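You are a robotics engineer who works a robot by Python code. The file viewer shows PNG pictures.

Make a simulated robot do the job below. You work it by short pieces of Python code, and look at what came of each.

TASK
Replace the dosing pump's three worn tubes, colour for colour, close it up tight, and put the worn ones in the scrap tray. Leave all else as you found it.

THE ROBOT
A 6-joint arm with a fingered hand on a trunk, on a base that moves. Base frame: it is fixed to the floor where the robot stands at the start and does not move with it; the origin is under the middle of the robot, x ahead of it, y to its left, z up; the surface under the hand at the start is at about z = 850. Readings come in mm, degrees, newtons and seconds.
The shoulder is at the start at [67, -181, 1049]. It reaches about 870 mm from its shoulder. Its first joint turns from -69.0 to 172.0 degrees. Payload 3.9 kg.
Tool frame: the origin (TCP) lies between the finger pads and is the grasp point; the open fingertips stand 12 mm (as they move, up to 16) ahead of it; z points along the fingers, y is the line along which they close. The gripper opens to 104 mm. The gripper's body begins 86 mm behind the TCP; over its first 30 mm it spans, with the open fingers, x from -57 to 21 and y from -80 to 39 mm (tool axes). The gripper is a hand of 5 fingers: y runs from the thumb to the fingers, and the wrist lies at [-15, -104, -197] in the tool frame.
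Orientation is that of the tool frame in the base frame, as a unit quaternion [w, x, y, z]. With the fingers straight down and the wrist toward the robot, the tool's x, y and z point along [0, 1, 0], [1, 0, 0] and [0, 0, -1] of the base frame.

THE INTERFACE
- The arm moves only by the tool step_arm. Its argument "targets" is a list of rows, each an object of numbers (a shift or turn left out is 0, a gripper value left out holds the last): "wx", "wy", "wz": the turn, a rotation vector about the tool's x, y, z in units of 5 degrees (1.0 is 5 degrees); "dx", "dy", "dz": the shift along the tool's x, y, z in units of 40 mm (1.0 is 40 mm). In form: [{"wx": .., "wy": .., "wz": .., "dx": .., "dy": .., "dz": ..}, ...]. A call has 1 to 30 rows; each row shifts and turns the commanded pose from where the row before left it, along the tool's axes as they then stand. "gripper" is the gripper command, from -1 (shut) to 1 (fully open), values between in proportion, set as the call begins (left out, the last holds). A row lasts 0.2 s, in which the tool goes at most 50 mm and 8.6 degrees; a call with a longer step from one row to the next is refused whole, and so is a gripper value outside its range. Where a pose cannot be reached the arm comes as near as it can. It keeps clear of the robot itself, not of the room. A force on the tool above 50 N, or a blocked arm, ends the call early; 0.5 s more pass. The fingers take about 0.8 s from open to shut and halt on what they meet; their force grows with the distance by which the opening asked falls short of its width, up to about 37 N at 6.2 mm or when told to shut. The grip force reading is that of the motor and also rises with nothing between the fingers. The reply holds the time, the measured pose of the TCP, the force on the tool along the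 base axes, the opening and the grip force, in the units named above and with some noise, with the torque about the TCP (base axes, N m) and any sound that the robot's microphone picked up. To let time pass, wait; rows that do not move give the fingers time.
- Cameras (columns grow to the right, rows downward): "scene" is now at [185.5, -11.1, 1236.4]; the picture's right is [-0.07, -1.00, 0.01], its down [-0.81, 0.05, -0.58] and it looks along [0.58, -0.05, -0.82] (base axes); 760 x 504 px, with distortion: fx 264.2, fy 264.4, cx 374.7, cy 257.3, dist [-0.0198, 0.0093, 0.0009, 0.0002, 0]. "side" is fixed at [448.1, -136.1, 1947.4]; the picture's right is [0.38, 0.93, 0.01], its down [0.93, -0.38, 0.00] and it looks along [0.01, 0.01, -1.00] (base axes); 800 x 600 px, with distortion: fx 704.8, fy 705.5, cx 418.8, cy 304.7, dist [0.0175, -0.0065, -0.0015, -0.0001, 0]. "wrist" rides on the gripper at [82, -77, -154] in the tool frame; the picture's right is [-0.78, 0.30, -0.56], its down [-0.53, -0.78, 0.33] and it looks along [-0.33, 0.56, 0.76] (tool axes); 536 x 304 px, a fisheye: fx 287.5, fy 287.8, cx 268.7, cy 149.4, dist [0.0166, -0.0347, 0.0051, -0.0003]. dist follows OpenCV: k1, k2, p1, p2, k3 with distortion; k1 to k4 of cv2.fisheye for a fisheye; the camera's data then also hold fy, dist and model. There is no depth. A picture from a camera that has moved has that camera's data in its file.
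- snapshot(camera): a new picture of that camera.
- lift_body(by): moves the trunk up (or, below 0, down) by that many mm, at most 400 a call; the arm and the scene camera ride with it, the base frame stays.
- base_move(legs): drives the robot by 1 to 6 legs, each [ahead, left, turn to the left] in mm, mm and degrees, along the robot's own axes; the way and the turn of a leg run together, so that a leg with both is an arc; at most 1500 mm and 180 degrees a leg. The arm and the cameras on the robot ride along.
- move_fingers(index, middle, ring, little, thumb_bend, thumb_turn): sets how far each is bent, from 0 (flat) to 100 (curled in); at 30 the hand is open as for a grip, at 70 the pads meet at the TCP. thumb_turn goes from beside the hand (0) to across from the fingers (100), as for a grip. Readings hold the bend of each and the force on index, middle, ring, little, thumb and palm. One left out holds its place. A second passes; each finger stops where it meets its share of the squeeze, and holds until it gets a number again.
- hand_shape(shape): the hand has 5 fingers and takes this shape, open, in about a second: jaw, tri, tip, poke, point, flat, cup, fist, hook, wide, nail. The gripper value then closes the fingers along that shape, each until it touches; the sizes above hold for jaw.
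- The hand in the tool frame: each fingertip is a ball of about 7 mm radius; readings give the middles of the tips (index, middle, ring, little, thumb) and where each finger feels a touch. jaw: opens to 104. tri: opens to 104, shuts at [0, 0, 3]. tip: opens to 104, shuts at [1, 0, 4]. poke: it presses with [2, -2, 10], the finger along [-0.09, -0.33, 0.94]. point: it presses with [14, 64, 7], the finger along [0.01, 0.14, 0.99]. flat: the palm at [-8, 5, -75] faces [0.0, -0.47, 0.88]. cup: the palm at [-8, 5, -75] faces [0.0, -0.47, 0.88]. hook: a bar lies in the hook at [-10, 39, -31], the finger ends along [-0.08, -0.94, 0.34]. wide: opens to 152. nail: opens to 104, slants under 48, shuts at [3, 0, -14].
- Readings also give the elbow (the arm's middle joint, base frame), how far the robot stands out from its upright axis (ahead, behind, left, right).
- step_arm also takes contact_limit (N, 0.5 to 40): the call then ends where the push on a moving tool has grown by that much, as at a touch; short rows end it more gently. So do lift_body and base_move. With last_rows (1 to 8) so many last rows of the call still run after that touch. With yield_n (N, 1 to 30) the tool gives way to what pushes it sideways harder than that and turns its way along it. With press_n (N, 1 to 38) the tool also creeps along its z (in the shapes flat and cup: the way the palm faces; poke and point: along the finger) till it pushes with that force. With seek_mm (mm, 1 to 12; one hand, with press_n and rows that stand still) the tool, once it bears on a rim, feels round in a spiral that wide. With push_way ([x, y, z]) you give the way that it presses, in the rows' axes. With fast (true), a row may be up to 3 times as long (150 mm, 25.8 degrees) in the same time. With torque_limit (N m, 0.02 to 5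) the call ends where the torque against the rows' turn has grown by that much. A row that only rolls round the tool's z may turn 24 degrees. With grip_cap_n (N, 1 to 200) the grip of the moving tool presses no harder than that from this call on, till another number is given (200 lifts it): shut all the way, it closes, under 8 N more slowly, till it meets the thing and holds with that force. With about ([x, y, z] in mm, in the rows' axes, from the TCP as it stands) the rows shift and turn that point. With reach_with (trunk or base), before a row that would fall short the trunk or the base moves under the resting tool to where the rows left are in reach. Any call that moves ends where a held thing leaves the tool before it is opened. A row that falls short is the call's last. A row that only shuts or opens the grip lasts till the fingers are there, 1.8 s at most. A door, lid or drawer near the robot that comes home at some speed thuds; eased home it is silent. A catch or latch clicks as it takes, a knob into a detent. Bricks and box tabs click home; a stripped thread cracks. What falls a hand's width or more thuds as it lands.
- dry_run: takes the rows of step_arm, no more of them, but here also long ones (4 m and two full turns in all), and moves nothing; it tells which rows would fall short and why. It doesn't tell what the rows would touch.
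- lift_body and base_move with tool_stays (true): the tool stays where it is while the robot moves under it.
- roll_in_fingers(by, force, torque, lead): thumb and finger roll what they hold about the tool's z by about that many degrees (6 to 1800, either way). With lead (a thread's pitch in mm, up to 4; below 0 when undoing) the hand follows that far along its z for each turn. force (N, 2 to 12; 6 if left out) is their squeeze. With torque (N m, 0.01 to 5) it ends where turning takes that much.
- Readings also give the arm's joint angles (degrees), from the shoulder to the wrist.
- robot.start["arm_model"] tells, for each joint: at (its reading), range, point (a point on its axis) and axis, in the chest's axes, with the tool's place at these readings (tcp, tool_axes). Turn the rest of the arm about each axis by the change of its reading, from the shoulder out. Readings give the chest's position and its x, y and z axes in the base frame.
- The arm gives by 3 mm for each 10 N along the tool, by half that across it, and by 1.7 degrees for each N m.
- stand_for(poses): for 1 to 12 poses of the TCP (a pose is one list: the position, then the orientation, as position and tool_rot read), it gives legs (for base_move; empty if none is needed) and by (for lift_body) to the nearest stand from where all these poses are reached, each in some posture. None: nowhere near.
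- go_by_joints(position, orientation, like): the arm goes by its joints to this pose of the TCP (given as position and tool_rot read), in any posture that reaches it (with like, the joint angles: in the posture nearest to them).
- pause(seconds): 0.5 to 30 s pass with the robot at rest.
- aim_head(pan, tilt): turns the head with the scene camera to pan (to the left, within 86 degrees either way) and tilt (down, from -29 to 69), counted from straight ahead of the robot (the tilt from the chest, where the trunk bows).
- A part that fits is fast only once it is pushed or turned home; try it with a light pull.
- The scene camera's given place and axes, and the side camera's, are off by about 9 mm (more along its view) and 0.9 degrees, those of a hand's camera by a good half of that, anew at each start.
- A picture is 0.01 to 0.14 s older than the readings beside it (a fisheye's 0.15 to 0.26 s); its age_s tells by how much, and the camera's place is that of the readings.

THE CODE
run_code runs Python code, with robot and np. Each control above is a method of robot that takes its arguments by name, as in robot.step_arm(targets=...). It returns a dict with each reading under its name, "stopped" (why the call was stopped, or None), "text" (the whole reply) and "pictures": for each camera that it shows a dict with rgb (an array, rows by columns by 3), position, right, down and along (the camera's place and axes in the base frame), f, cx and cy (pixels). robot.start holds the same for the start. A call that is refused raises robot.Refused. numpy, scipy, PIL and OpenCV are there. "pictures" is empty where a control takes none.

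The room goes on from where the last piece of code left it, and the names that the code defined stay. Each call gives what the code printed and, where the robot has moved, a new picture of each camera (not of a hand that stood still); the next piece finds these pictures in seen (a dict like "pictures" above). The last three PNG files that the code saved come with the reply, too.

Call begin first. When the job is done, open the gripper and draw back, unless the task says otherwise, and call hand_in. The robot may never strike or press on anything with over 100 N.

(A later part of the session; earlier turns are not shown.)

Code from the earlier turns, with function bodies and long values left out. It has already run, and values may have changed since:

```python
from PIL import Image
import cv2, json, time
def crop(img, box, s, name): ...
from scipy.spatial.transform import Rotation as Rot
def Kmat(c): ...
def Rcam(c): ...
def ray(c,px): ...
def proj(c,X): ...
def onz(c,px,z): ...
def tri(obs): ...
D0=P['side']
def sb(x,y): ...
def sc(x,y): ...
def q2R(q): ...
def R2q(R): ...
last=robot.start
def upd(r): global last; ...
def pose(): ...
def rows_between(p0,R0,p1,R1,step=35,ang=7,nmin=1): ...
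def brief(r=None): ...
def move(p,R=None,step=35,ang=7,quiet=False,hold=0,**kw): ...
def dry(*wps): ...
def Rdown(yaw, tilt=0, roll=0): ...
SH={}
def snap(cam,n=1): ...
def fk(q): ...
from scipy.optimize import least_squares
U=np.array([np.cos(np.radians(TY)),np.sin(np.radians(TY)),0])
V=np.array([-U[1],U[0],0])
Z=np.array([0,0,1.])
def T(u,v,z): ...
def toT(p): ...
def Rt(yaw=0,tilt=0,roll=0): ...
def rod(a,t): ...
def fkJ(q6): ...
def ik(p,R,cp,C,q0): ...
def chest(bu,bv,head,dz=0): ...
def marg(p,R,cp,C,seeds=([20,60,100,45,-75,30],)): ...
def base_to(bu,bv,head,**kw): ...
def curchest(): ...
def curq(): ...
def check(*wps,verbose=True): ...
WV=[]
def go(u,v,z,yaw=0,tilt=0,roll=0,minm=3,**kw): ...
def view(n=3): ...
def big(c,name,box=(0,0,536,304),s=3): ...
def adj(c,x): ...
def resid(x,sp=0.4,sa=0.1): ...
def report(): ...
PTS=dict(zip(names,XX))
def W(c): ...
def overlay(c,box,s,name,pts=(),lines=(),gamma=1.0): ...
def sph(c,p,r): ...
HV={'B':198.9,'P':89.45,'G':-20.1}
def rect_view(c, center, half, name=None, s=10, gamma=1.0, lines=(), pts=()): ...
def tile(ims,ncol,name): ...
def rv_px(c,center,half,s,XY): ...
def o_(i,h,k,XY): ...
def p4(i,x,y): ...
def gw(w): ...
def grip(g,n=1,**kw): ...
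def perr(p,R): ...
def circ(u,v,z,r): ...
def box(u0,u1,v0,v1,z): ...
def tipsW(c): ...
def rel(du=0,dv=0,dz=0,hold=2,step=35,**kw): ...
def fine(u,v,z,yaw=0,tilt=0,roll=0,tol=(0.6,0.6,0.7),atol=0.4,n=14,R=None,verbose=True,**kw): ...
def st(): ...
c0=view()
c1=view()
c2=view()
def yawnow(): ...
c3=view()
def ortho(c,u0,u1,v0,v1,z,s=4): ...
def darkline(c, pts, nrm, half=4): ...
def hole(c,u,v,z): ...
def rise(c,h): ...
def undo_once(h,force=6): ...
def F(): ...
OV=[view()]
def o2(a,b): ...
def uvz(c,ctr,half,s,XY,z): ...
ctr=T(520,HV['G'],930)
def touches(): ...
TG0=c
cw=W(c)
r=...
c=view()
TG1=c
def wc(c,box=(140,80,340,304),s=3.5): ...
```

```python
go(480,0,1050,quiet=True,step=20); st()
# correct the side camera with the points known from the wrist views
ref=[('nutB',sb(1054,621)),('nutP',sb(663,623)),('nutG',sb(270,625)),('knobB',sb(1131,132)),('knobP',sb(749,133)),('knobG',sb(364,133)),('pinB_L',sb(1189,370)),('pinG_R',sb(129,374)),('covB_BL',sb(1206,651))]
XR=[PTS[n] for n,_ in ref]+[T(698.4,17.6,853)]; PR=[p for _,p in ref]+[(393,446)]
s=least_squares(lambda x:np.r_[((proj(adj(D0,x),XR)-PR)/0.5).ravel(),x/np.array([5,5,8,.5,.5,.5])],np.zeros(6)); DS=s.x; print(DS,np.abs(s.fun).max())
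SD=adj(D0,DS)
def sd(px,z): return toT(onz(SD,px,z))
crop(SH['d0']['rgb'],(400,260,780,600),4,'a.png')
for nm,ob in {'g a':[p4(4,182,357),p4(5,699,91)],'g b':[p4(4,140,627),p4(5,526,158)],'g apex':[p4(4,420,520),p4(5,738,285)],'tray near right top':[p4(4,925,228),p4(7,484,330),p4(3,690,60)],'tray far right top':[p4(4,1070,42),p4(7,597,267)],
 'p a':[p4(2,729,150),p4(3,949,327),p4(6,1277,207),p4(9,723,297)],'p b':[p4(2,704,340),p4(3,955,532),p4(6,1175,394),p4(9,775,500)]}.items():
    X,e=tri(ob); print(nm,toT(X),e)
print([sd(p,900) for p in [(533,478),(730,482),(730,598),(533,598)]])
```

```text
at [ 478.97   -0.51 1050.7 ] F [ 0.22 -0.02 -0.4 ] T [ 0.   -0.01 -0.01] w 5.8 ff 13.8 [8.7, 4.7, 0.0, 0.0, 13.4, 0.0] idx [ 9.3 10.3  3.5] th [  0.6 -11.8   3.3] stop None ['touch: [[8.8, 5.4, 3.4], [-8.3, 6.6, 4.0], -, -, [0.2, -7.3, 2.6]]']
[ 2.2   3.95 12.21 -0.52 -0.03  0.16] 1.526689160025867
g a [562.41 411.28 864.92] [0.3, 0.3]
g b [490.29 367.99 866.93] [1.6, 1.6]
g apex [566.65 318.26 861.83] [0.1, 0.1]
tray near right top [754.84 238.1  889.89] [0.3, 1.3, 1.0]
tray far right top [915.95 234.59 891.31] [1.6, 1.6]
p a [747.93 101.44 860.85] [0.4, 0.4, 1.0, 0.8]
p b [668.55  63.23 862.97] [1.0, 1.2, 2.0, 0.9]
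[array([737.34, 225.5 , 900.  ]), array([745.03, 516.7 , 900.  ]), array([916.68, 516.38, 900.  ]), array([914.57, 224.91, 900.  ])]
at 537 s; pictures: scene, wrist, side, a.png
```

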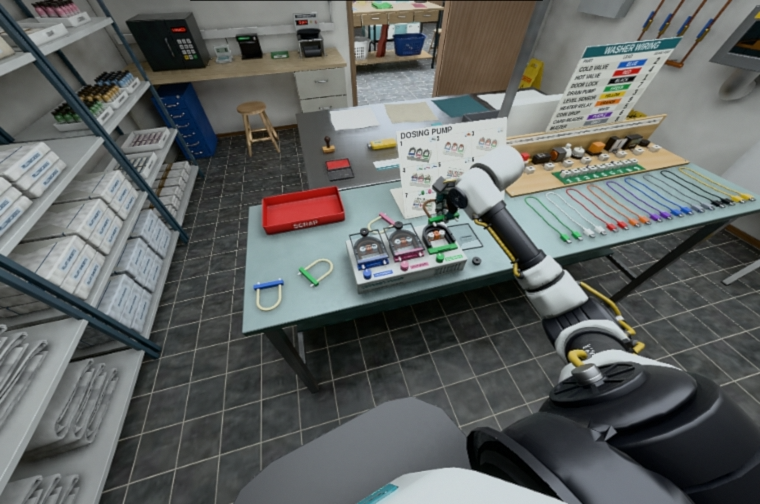

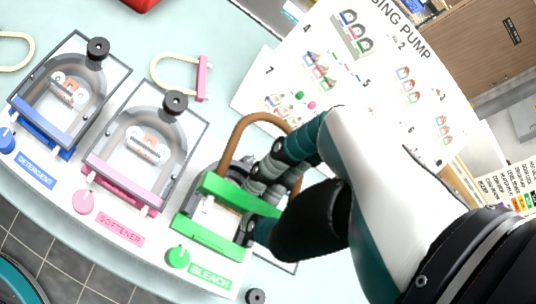

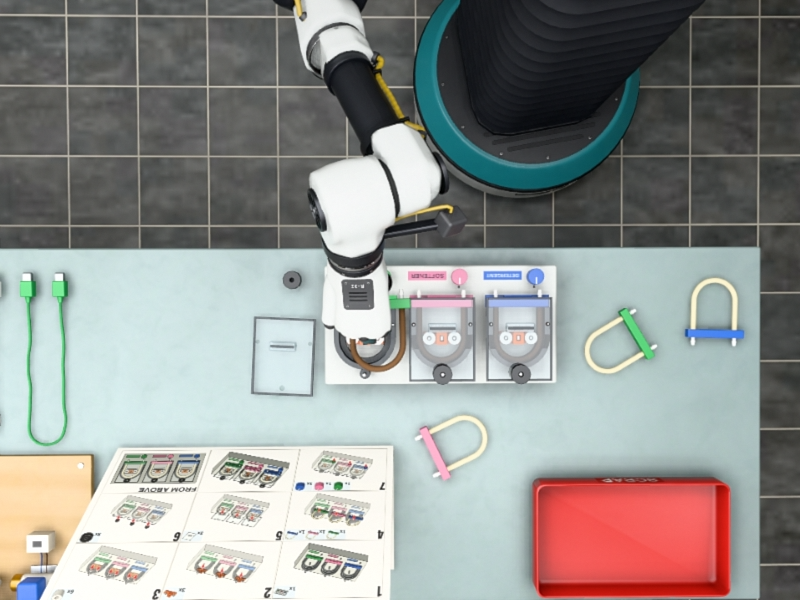

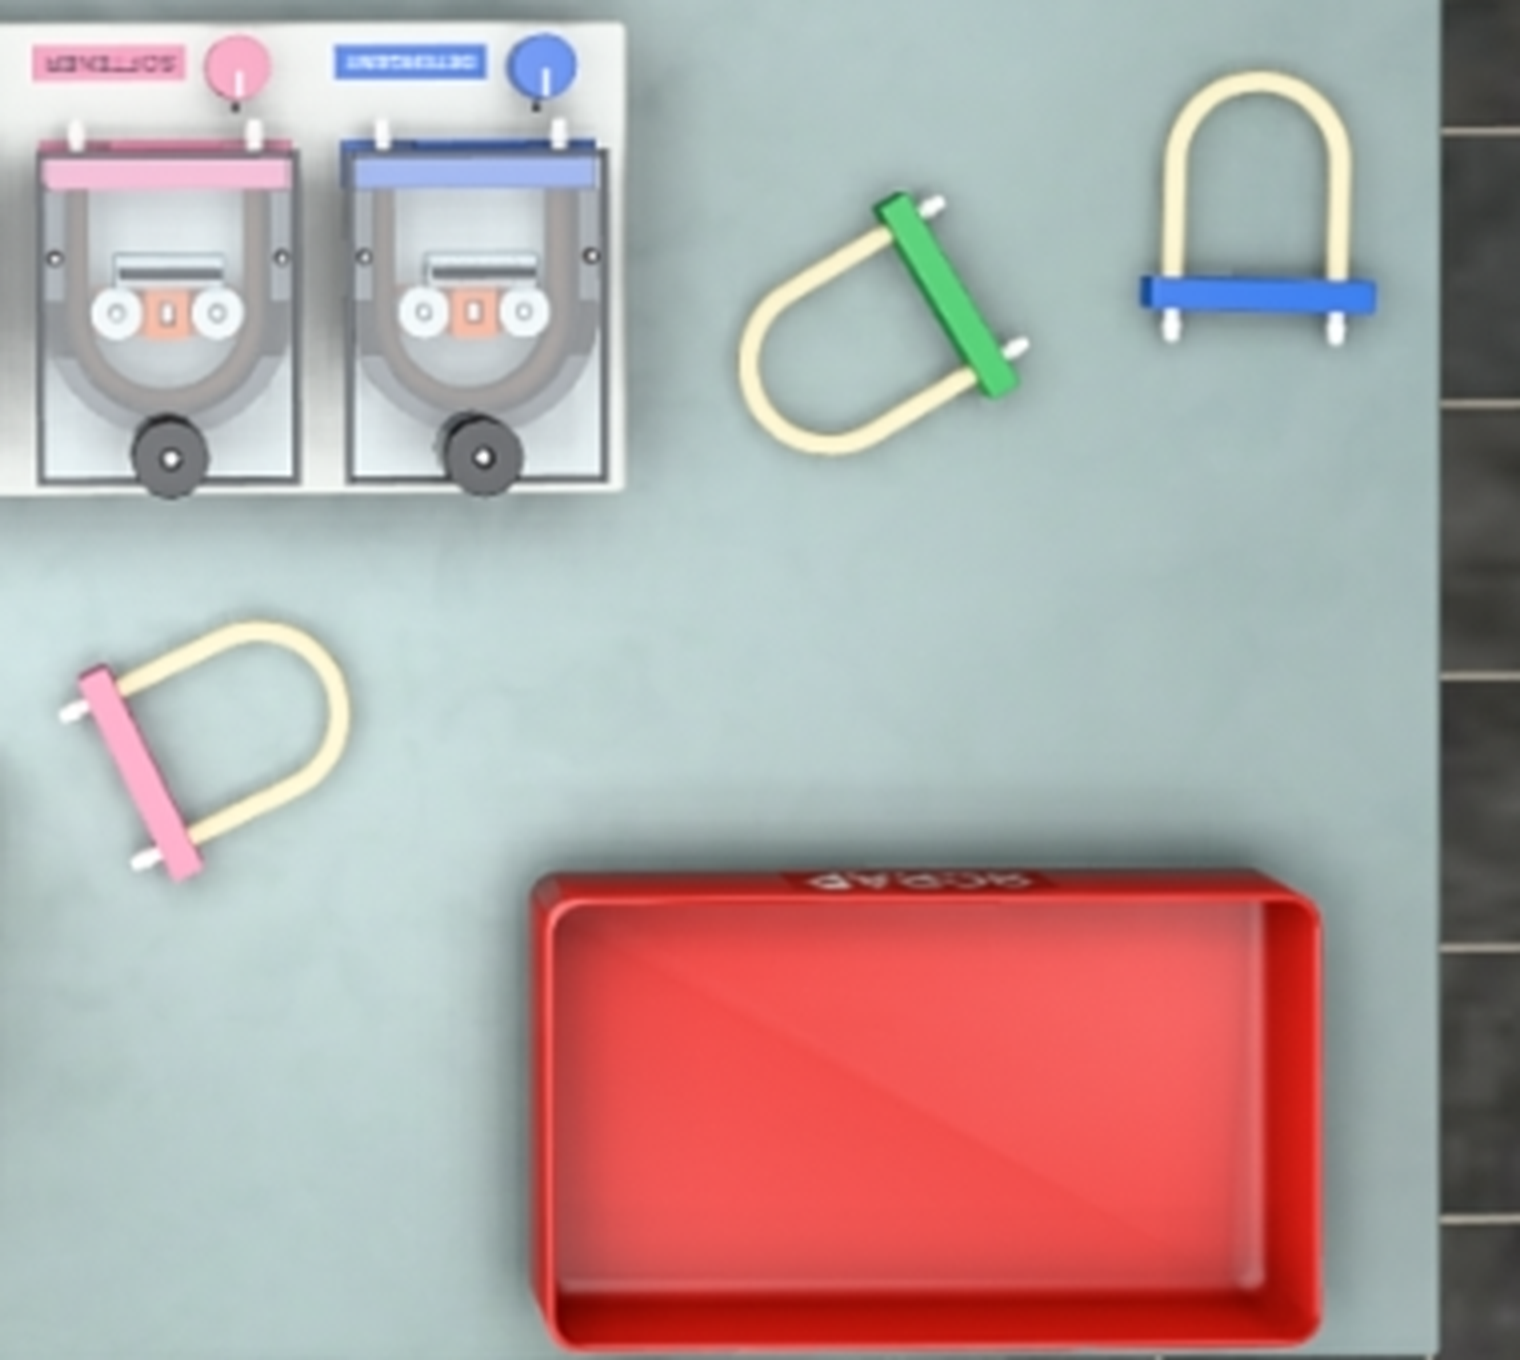

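```python
def sd4(x,y,z): return sd((400+x/4-.5,260+y/4-.5),z)
NEW={}
for k,(a,b) in {'G':((898,197),(1004,390)),'B':((1152,293),(1376,298)),'P':((92,675),(188,877))}.items():
    A=sd4(*a,864);B=sd4(*b,864); print(k,A,B,np.linalg.norm(A-B),(A+B)/2,np.degrees(np.arctan2((A-B)[1],(A-B)[0])))
def search(poses,bus,bvs,heads,dzs,top=8,seeds=([20,60,100,45,-75,30],)):
    res=[]
    for bu in bus:
      for bv in bvs:
        for head in heads:
          for dz in dzs:
            cp,C=chest(bu,bv,head,dz); m=1e9; qs=[]
            for p,R in poses:
                mm,q=marg(p,R,cp,C,seeds); m=min(m,mm,90-q[1]); qs.append(q)
                if m<0: break
            res.append((round(float(m),1),bu,bv,head,dz,qs[0],toT(cp+C@fkJ(qs[0])[3][2])))
    res.sort(key=lambda x:-x[0])
    for r_ in res[:top]: print(r_)
    return res
res=search([(T(805,v,z),Rt(0)) for v in (287,465) for z in (866,960)],(60,90),(400,500,600),(0,15,30),(65,0,-80))
print()
res=search([(T(526,390,z),Rt(-61)) for z in (864,960)],(-70,0,80),(500,600,700,800),(-45,-30,-15,0),(65,0))
```

```text
G [489.1  371.29 864.  ] [562.86 411.74 864.  ] 84.12290572562318 [525.98 391.51 864.  ] -151.25875747391478
B [526.16 468.23 864.  ] [528.53 553.71 864.  ] 85.50790190870474 [527.35 510.97 864.  ] -91.58308088199493
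P [669.59  63.42 864.  ] [746.86  99.72 864.  ] 85.37074007765969 [708.22  81.57 864.  ] -154.84064440675203
(36.6, 90, 600, 30, 65, array([ 18.1 ,  43.41,  60.13,  33.65, -48.26,  13.16]), array([ 390.69,  300.53, 1105.52]))
(36.0, 60, 600, 30, 65, array([ 30.86,  40.31,  44.8 ,  32.73, -46.06,   3.28]), array([ 399.38,  338.31, 1122.18]))
(35.8, 60, 500, 30, 0, array([ 29.  ,  35.14,  66.18,  20.07, -62.27,  18.44]), array([ 389.18,  259.56, 1036.18]))
(35.7, 60, 600, 30, 0, array([ 26.22,  45.7 ,  59.71,  34.36, -56.11,  10.58]), array([ 388.23,  305.62, 1065.04]))
(35.5, 60, 500, 30, 65, array([ 30.38,  31.24,  53.85,  17.86, -51.28,  15.58]), array([ 389.63,  281.6 , 1094.04]))
(35.0, 90, 500, 30, 65, array([ 21.31,  32.95,  66.28,  18.27, -54.76,  21.37]), array([ 388.72,  254.  , 1076.14]))
(31.1, 90, 500, 30, 0, array([ 20.64,  37.63,  77.06,  21.43, -64.76,  24.17]), array([ 392.7 ,  230.91, 1024.53]))
(29.6, 60, 600, 15, 0, array([ 54.3 ,  23.74,  33.13,  17.86, -51.78,  -6.06]), array([ 404.91,  365.92, 1103.21]))

(32.0, -70, 800, 0, 65, array([ 39.58,   9.27,  45.4 , -25.31, -64.49,  63.62]), array([ 168.51,  564.3 , 1088.51]))
(25.9, -70, 800, 0, 0, array([ 39.6 ,  10.11,  57.91, -22.64, -75.76,  57.72]), array([ 168.08,  559.51, 1024.25]))
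(25.6, 0, 800, 0, 65, array([ 23.8 ,  11.43,  70.9 , -20.96, -74.18,  60.71]), array([ 164.43,  551.9 , 1038.19]))
(21.8, -70, 700, 0, 65, array([ 36.73,  -0.85,  51.27, -34.6 , -70.55,  68.46]), array([ 158.92,  522.48, 1073.88]))
(21.7, -70, 700, 0, 0, array([ 37.55,  -1.02,  62.49, -33.03, -80.64,  61.65]), array([ 162.53,  523.47, 1012.03]))
(21.6, 0, 700, 0, 65, array([ 22.55,  -1.15,  74.28, -33.56, -77.82,  63.26]), array([ 160.5 ,  524.1 , 1028.64]))
(19.5, 80, 800, -15, 65, array([ 20.95,  -2.93,  77.48, -29.98, -71.88,  49.34]), array([ 183.99,  600.68, 1024.95]))
(19.0, 80, 800, -15, 0, array([ 23.52,  -3.36,  86.48, -29.1 , -82.05,  43.68]), array([197.48, 599.6 , 966.61]))
at 537 s; pictures: none, as the robot has not moved
```

```python
base_to(70,520,30); st()
go(803,465,960,0,quiet=True,step=25); st()
c=view(); cw=W(c)
overlay(cw,(0,0,400,304),3,'a.png',lines=[np.array([T(751,233,891)+s*(T(751,519,891)-T(751,233,891)) for s in np.linspace(0,1,20)]),np.array([T(751,519,891)+s*(T(918,519,891)-T(751,519,891)) for s in np.linspace(0,1,20)]),np.array([T(918,233,891)+s*(T(918,519,891)-T(918,233,891)) for s in np.linspace(0,1,20)])])
```

```text
base [ 70.01 519.45] 29.3 None
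at [ 705.61  384.85 1051.  ] F [ 0.41  0.6  -0.9 ] T [-0.01  0.02  0.02] w 6.2 ff 14.3 [8.8, 5.3, 0.1, 0.1, 14.1, 0.0] idx [ 9.3 10.3  3.5] th [  0.6 -11.8   3.3] stop None ['touch: [[8.8, 5.0, 4.1], [-8.0, 5.7, 4.2], -, -, [0.1, -6.7, 3.3]]']
at [802.88 465.78 961.  ] F [-0.13  0.59 -0.7 ] T [-0.01 -0.03  0.  ] w 6.2 ff 13.8 [8.7, 5.2, 0.0, 0.1, 14.2, 0.1] idx [ 9.3 10.3  3.5] th [  0.6 -11.8   3.3] stop None ['touch: [[8.9, 5.1, 3.9], [-8.1, 5.6, 4.5], -, -, [0.7, -6.6, 3.0]]']
at 542 s; pictures: scene, wrist, side, a.png
```

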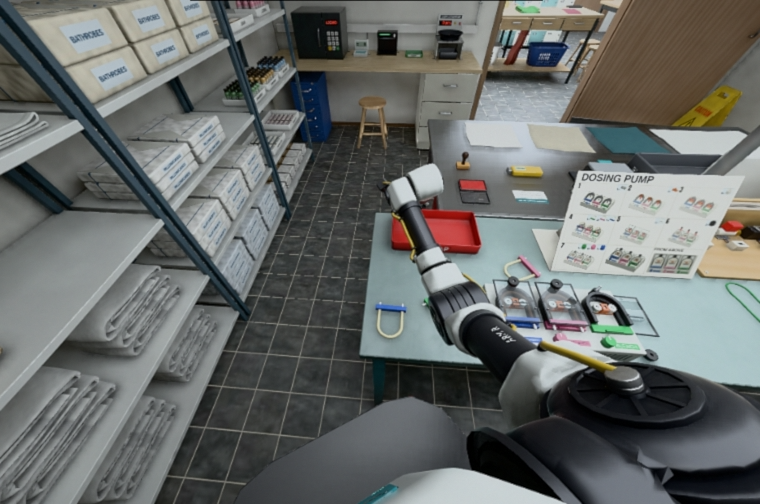

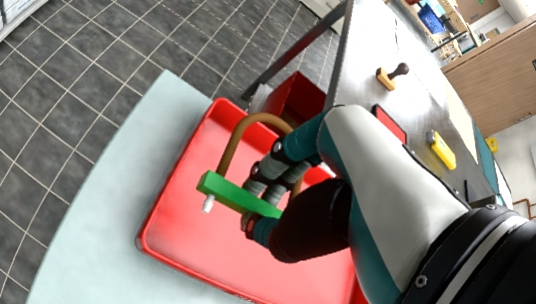

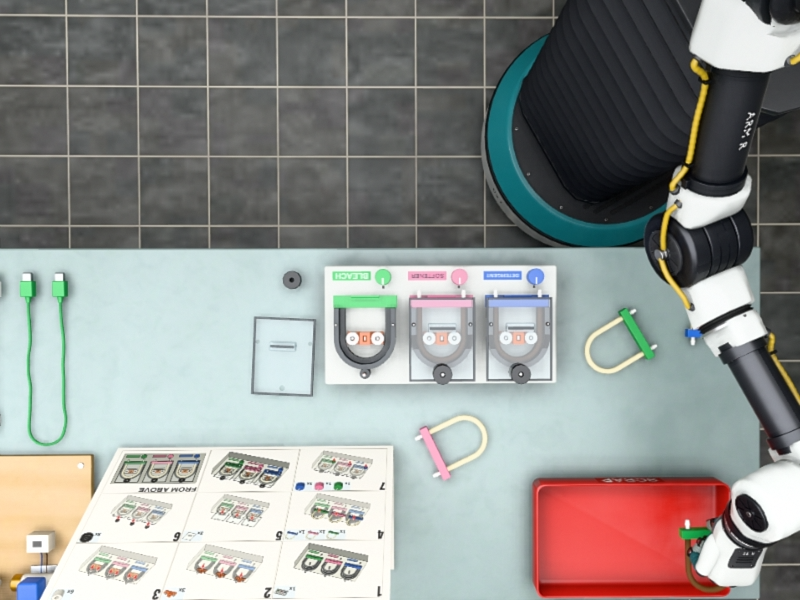

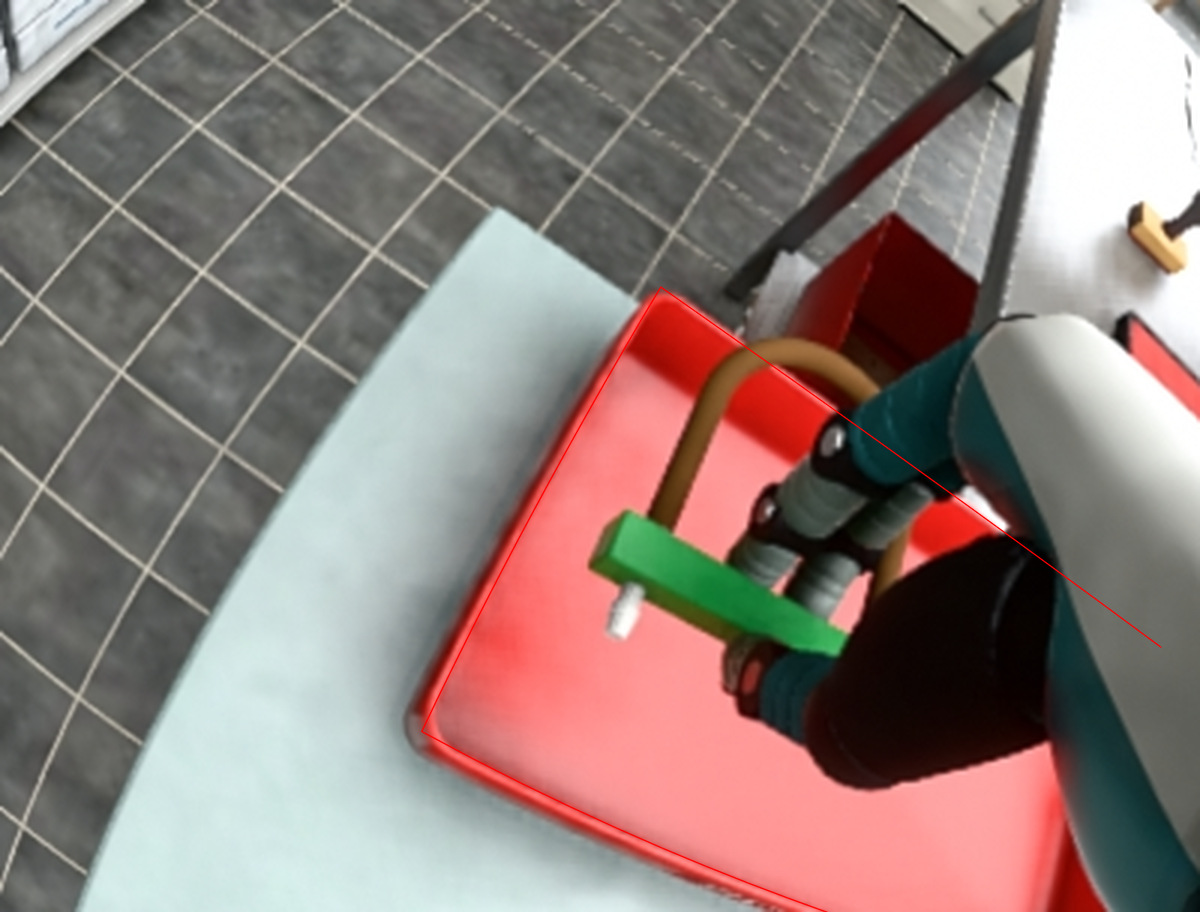

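```python
go(803,465,905,0,quiet=True,step=20)
r=rel(0,0,-22,step=4,contact_limit=3); st()
if not r['stopped']: r=rel(0,0,-22,step=2,contact_limit=2.5); st()
grip(gw(26),2); st()
rel(0,0,40,step=8,contact_limit=4); go(780,440,1000,0,quiet=True); st()
```

```text
at [803.82 462.92 882.1 ] F [ 0.28  0.3  -0.08] T [-0.05  0.02  0.  ] w 6.2 ff 14.6 [8.7, 5.4, 0.0, 0.0, 14.1, 0.0] idx [ 9.3 10.3  3.5] th [  0.6 -11.8   3.3] stop None ['touch: [[8.6, 4.9, 4.2], [-8.6, 5.8, 4.4], -, -, [0.6, -6.5, 3.1]]']
at [805.55 461.57 867.  ] F [ 1.    0.19 -0.1 ] T [-0.01 -0.02  0.05] w 6.2 ff 13.8 [8.7, 5.5, 0.1, 0.0, 14.0, 0.0] idx [ 9.3 10.3  3.5] th [  0.6 -11.8   3.3] stop stopped in row 10: the force on the tool changed by as much as was asked; the commanded pose now lies on the row's line, as far along as the tool got ['touch: [[8.6, 4.7, 3.8], [-7.7, 6.0, 4.7], -, -, [0.6, -6.7, 2.8]]']
at [804.34 462.16 867.3 ] F [ 0.29 -0.08  0.32] T [0.01 0.01 0.02] w 25.2 ff 0.1 [0.0, 0.0, 0.0, 0.1, 0.0, 0.0] idx [ 8.3 19.7  4. ] th [ -0.7 -20.9   2.4] stop None []
at [ 780.54  439.39 1001.3 ] F [-0.48 -0.95 -0.8 ] T [0.   0.   0.03] w 25.2 ff 0.1 [0.0, 0.1, 0.0, 0.0, 0.0, 0.0] idx [ 8.3 19.7  4. ] th [ -0.7 -20.9   2.4] stop None []
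at 552 s; pictures: scene, wrist, side
```

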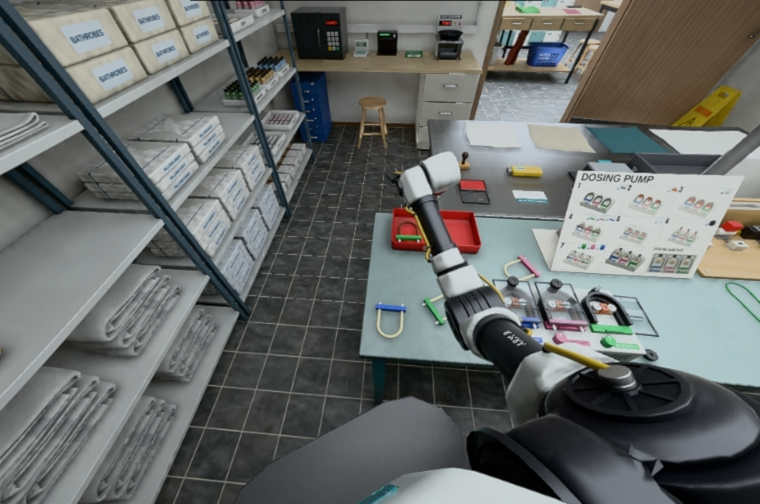

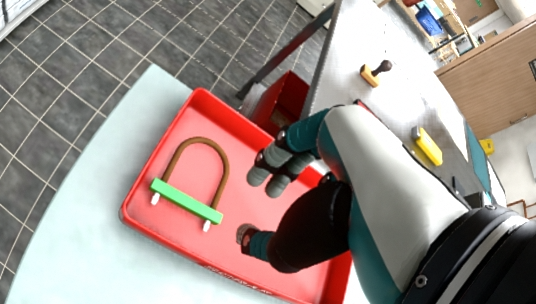

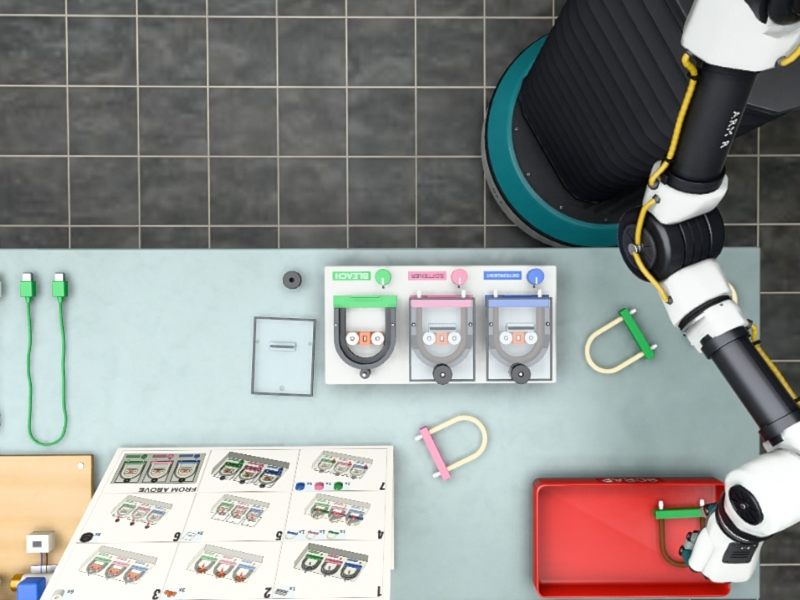

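```python
base_to(-40,750,0); st()
go(526,391.5,960,-61.3,quiet=True)
fine(526,391.5,900,-61.3,tol=(1,1,2),n=5)
c=view(); cw=W(c); st()
def tube_model(u,v,z,yaw,tilt=0,roll=0):
    # outline of a tube; (u,v,z) = middle of the bar's top face
    a=np.radians(yaw); f=np.cos(a)*U+np.sin(a)*V; l=-np.sin(a)*U+np.cos(a)*V; o=T(u,v,z)
    R=np.stack([f,l,Z],1)@Rot.from_euler('yx',[tilt,roll],degrees=True).as_matrix()
    P=lambda x,y,h:o+R@np.array([x,y,h])
    L=[np.array([P(-6,-43,0),P(6,-43,0),P(6,43,0),P(-6,43,0),P(-6,-43,0)])]
    L=[np.concatenate([np.linspace(L[0][i],L[0][i+1],8) for i in range(4)])]
    L.append(np.array([P(x,32,-7) for x in np.linspace(6,50.8,6)]+[P(50.8+32*np.sin(t),32*np.cos(t),-7) for t in np.linspace(0,np.pi,20)]+[P(x,-32,-7) for x in np.linspace(50.8,6,6)]))
    return L
rect_view(cw,T(540,365,860),(75,75),'a.png',s=7,lines=tube_model(526,391.5,864,-61.3))
```

```text
base [-40.11 750.63] 0.1999999999999993 None
at [ 539.9   329.44 1002.2 ] F [-0.34  0.83 -0.1 ] T [-0.02  0.02  0.02] w 25.2 ff 0.0 [0.0, 0.1, 0.1, 0.0, 0.0, 0.1] idx [ 8.3 19.7  4. ] th [ -0.7 -20.9   2.4] stop None []
fine 1 at [525.04 390.52 900.9 ] err [ 0.96  0.98 -0.9 ] [-0.16 -0.2   0.16] F [ 0.05 -0.17 -0.06] None
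at [525.26 390.5  901.  ] F [-0.09 -0.06  0.39] T [-0.03  0.01 -0.01] w 25.2 ff 0.1 [0.0, 0.1, 0.0, 0.0, 0.0, 0.1] idx [ 8.3 19.7  4. ] th [ -0.7 -20.9   2.4] stop None []
at 560 s; pictures: scene, wrist, side, a.png
```

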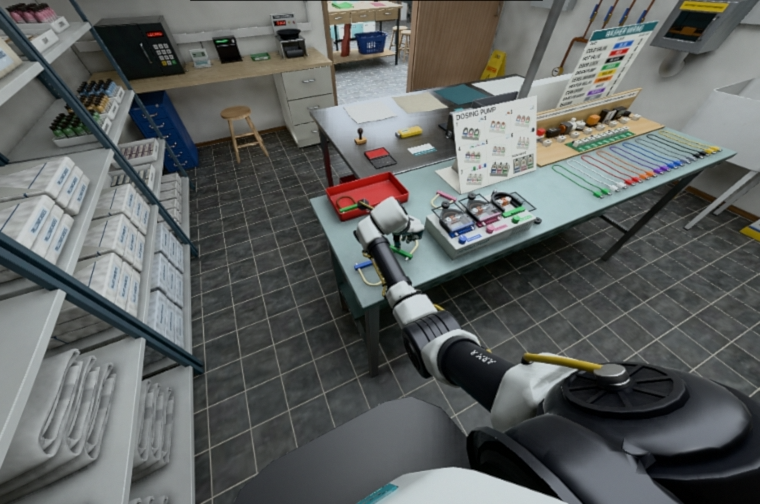

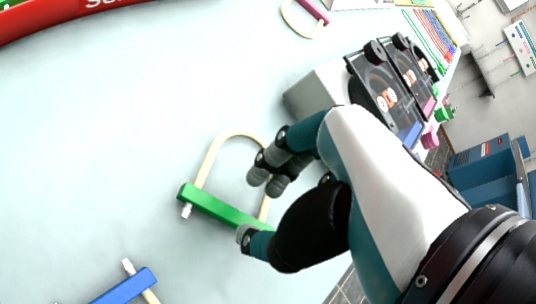

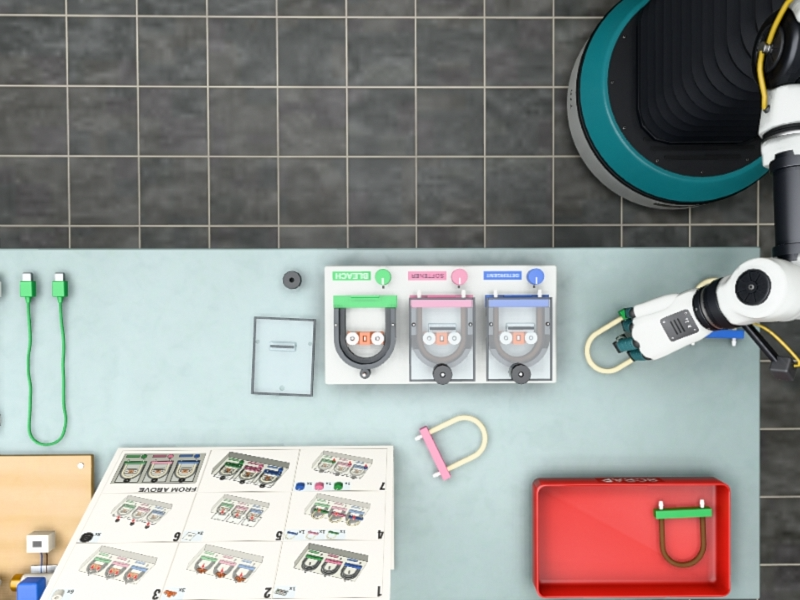

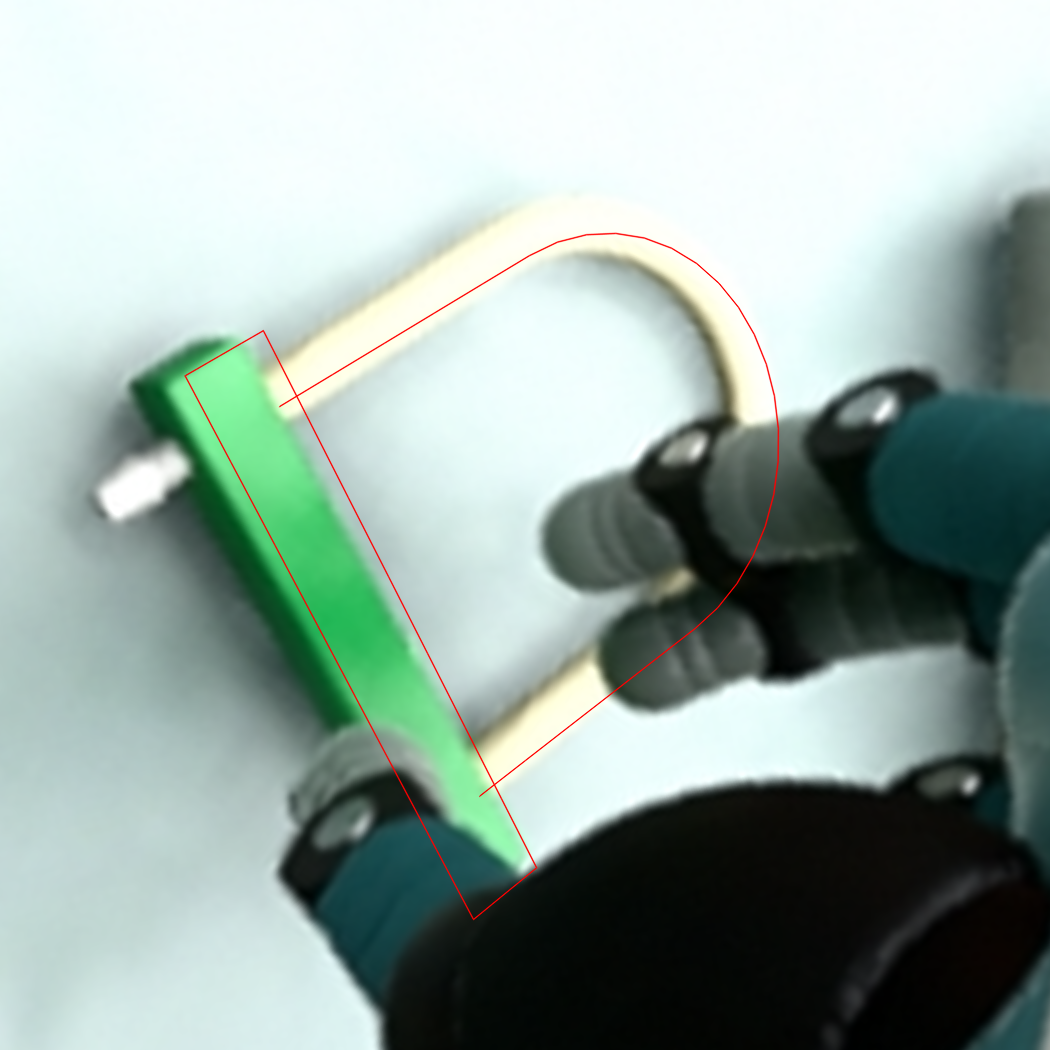

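```python
def dirv(yaw): a=np.radians(yaw); return np.array([np.cos(a),np.sin(a)]),np.array([-np.sin(a),np.cos(a)])
GV=[c]
f,l=dirv(-61.3)
q=np.array([526,393])+f*10-l*45; go(*q,905,-61.3,quiet=True); GV.append(view())
q=np.array([526,393])+f*40-l*75; go(*q,930,-61.3,quiet=True); GV.append(view())
tile([ortho(W(c),470,600,300,440,863.5,s=5) for c in GV[1:]],2,'a.png')
```

```text
at 562 s; pictures: scene, wrist, side, a.png
```

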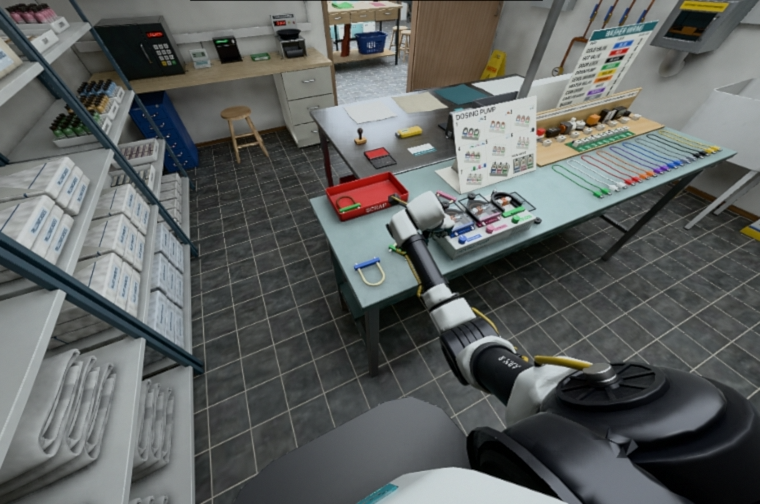

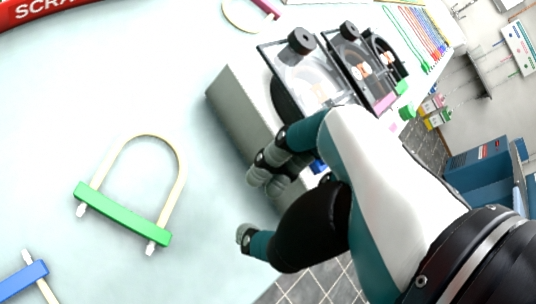

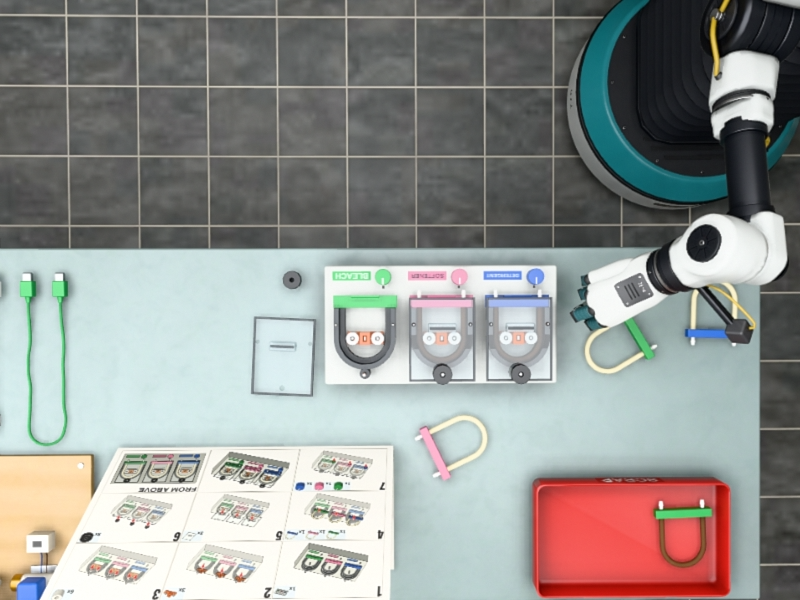

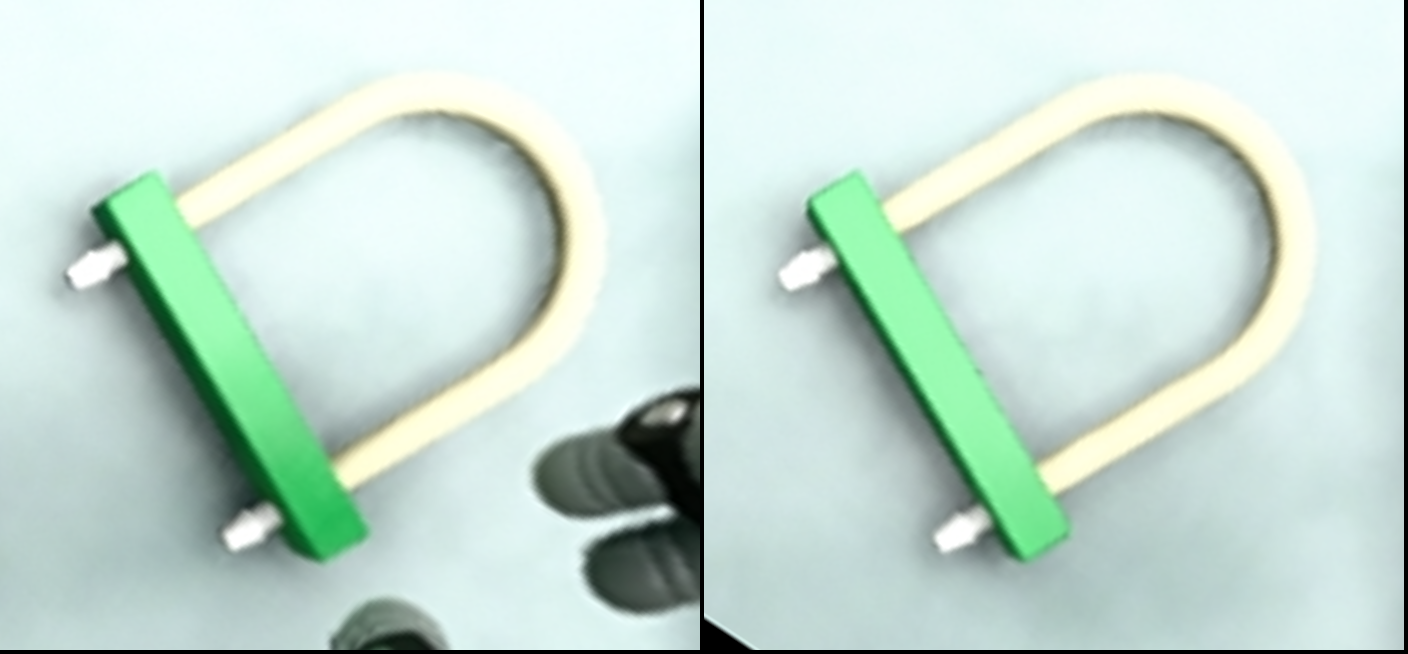

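```python
def pick_bar(u,v,yaw,z=863.8,cap=14):
    f,l=dirv(yaw); q=np.array([u,v])+f*0.8
    grip(gw(25))
    go(*q,905,yaw,quiet=True)
    fine(*q,878,yaw,tol=(1,1,1.5),n=6)
    r=fine(*q,z,yaw,contact_limit=3,tol=(0.7,0.7,0.6)); st()
    r=grip(-1,5,grip_cap_n=6); st(); r=grip(-1,3,grip_cap_n=cap); st(); touches()
    return view()
NG0=pick_bar(526.7,392.6,-59.7)
rel(0,0,10,step=3); rel(0,0,40,step=10); st()
NG1=view()
tile([wc(NG0),wc(NG1)],2,'a.png')
```

```text
fine 2 at [527.84 392.4  879.  ] err [-0.73 -0.5  -1.  ] [-0.15  0.05  0.04] F [-0.13  0.06 -0.11] None
fine 12 at [527.6 392.2 863.9] err [-0.49 -0.29 -0.1 ] [-0.15  0.05  0.15] F [-0.04 -0.32 -0.25] None
at [527.6 392.2 863.9] F [-0.04 -0.32 -0.25] T [-0.01  0.02  0.02] w 25.0 ff 0.1 [0.1, 0.0, 0.0, 0.0, 0.1, 0.1] idx [ 8.3 19.7  4. ] th [  0.6 -20.2   3.5] stop None []
at [527.5  392.16 863.8 ] F [-0.08  0.04  0.32] T [-0.01  0.04 -0.02] w 6.7 ff 6.3 [3.9, 2.6, 0.1, 0.0, 6.5, 0.1] idx [9.9 7.9 4.5] th [ -0.6 -14.    2.8] stop None ['touch: [[9.3, 3.9, 4.9], [-9.4, 3.2, 4.4], -, -, [-0.8, -8.5, 2.4]]']
at [527.69 392.24 863.9 ] F [-0.26 -0.28  0.03] T [0.02 0.02 0.  ] w 5.3 ff 14.5 [8.5, 6.0, 0.1, 0.0, 14.5, 0.0] idx [8.8 7.4 5.1] th [ -0.6 -14.    2.8] stop None ['touch: [[9.3, 2.8, 4.9], [-10.0, 3.8, 4.2], -, -, [0.3, -8.8, 2.4]]']
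['touch: [[9.3, 2.8, 4.9], [-10.0, 3.8, 4.2], -, -, [0.3, -8.8, 2.4]]'] [[8.8, 7.4, 5.1], [-9.1, 9.1, 3.7], [-0.6, -14.0, 2.8]]
at [525.54 390.61 913.5 ] F [-0.11  0.01 -0.16] T [ 0.04 -0.01  0.01] w 5.1 ff 14.3 [8.2, 6.4, 0.0, 0.0, 14.5, 0.0] idx [8.8 7.4 5.1] th [ -0.6 -14.    2.8] stop None ['touch: [[9.0, 2.4, 4.6], [-8.9, 4.2, 4.1], -, -, [0.6, -8.7, 3.1]]']
at 582 s; pictures: scene, wrist, side, a.png
```

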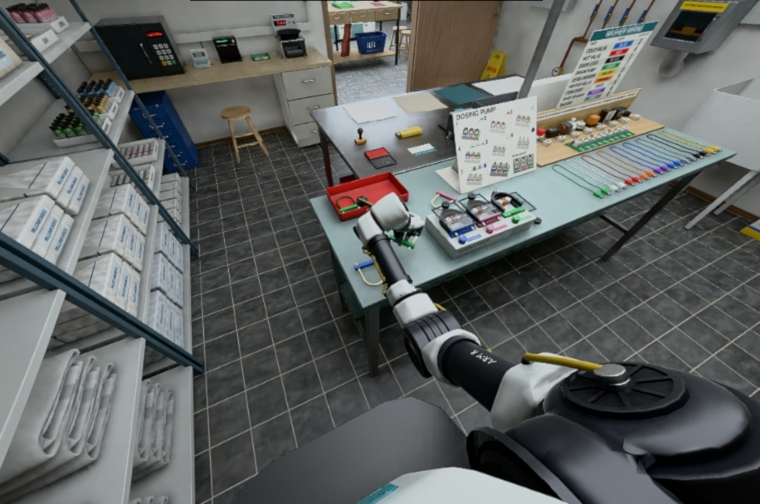

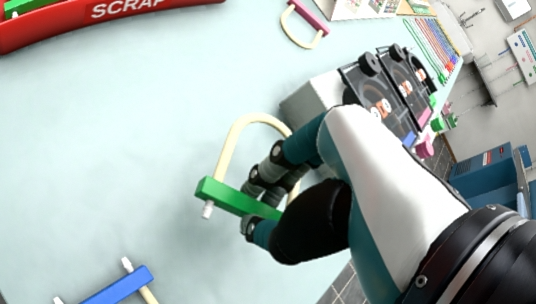

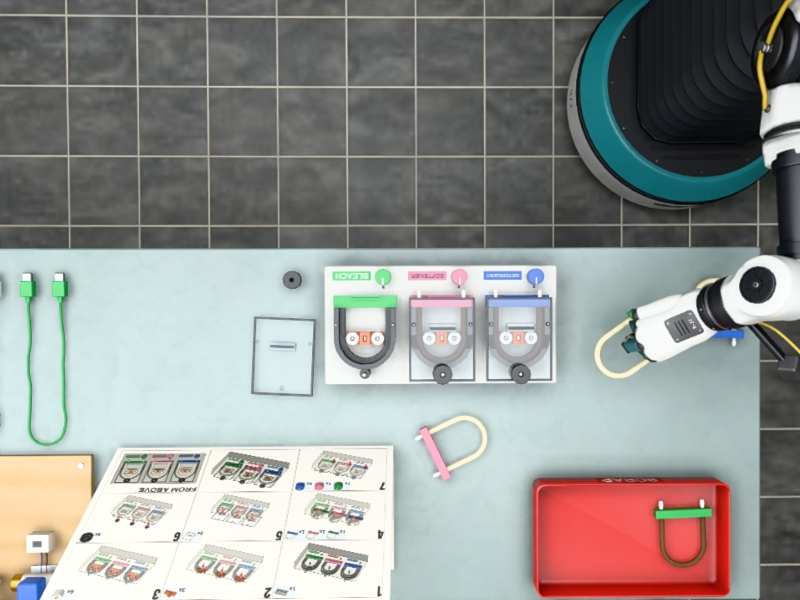

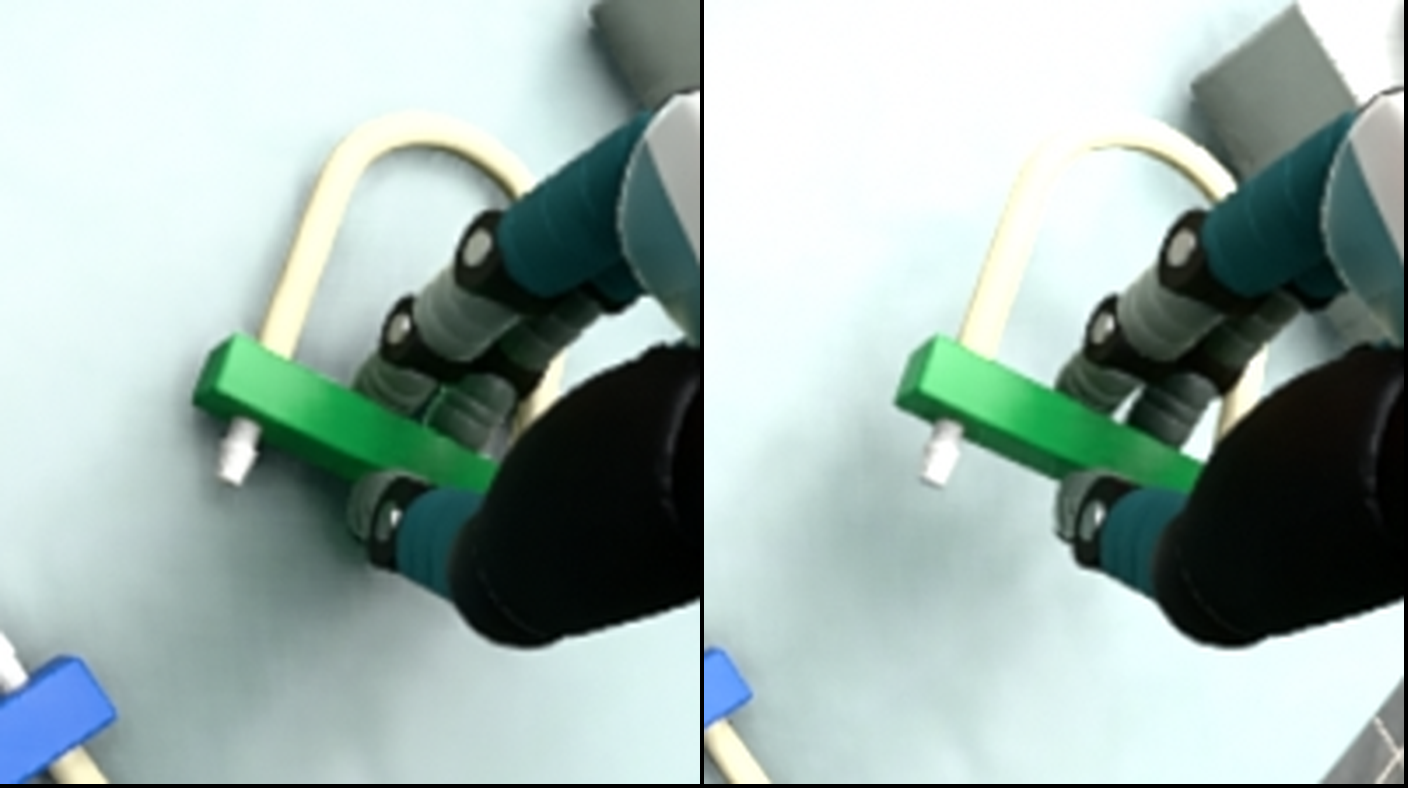

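```python
def toolcam(c):
    cw=W(c); tp,tR=c['tool']; d=dict(cw); d['position']=tR.T@(cw['position']-tp)
    for k in ('right','down','along'): d[k]=tR.T@cw[k]
    return d
allc=[c for c in WV[2:]+GV+[NG0,NG1,TG0,TG1,c0,c1,c2,c3]]
TCS=[toolcam({k:v for k,v in c.items() if k!='fit'}) for c in allc]
print(np.std([t['position'] for t in TCS],0))
TC=dict(TCS[0]); 
for k in ('position','right','down','along'): TC[k]=np.mean([t[k] for t in TCS],0)
print(TC['position'])
def tortho(c,x0,x1,y0,y1,z,s=6,grid=10,gamma=1.0):
    xs=x1-(np.arange(int((x1-x0)*s))+.5)/s; ys=y1-(np.arange(int((y1-y0)*s))+.5)/s
    G=np.stack(np.broadcast_arrays(xs[None,:],ys[:,None],np.array(z)),-1)
    q=proj(TC,G.reshape(-1,3)).reshape(len(ys),len(xs),2).astype(np.float32)
    im=cv2.remap((255*(np.asarray(c['rgb'])/255.)**gamma).astype(np.uint8),q[...,0],q[...,1],cv2.INTER_CUBIC)
    return im
tile([tortho(c,-40,60,-30,100,0.4,s=5) for c in (TG0,NG0,NG1)],3,'a.png')
```

```text
[0.76 0.63 0.75]
[  80.26  -78.18 -163.91]
at 582 s; pictures: a.png
```

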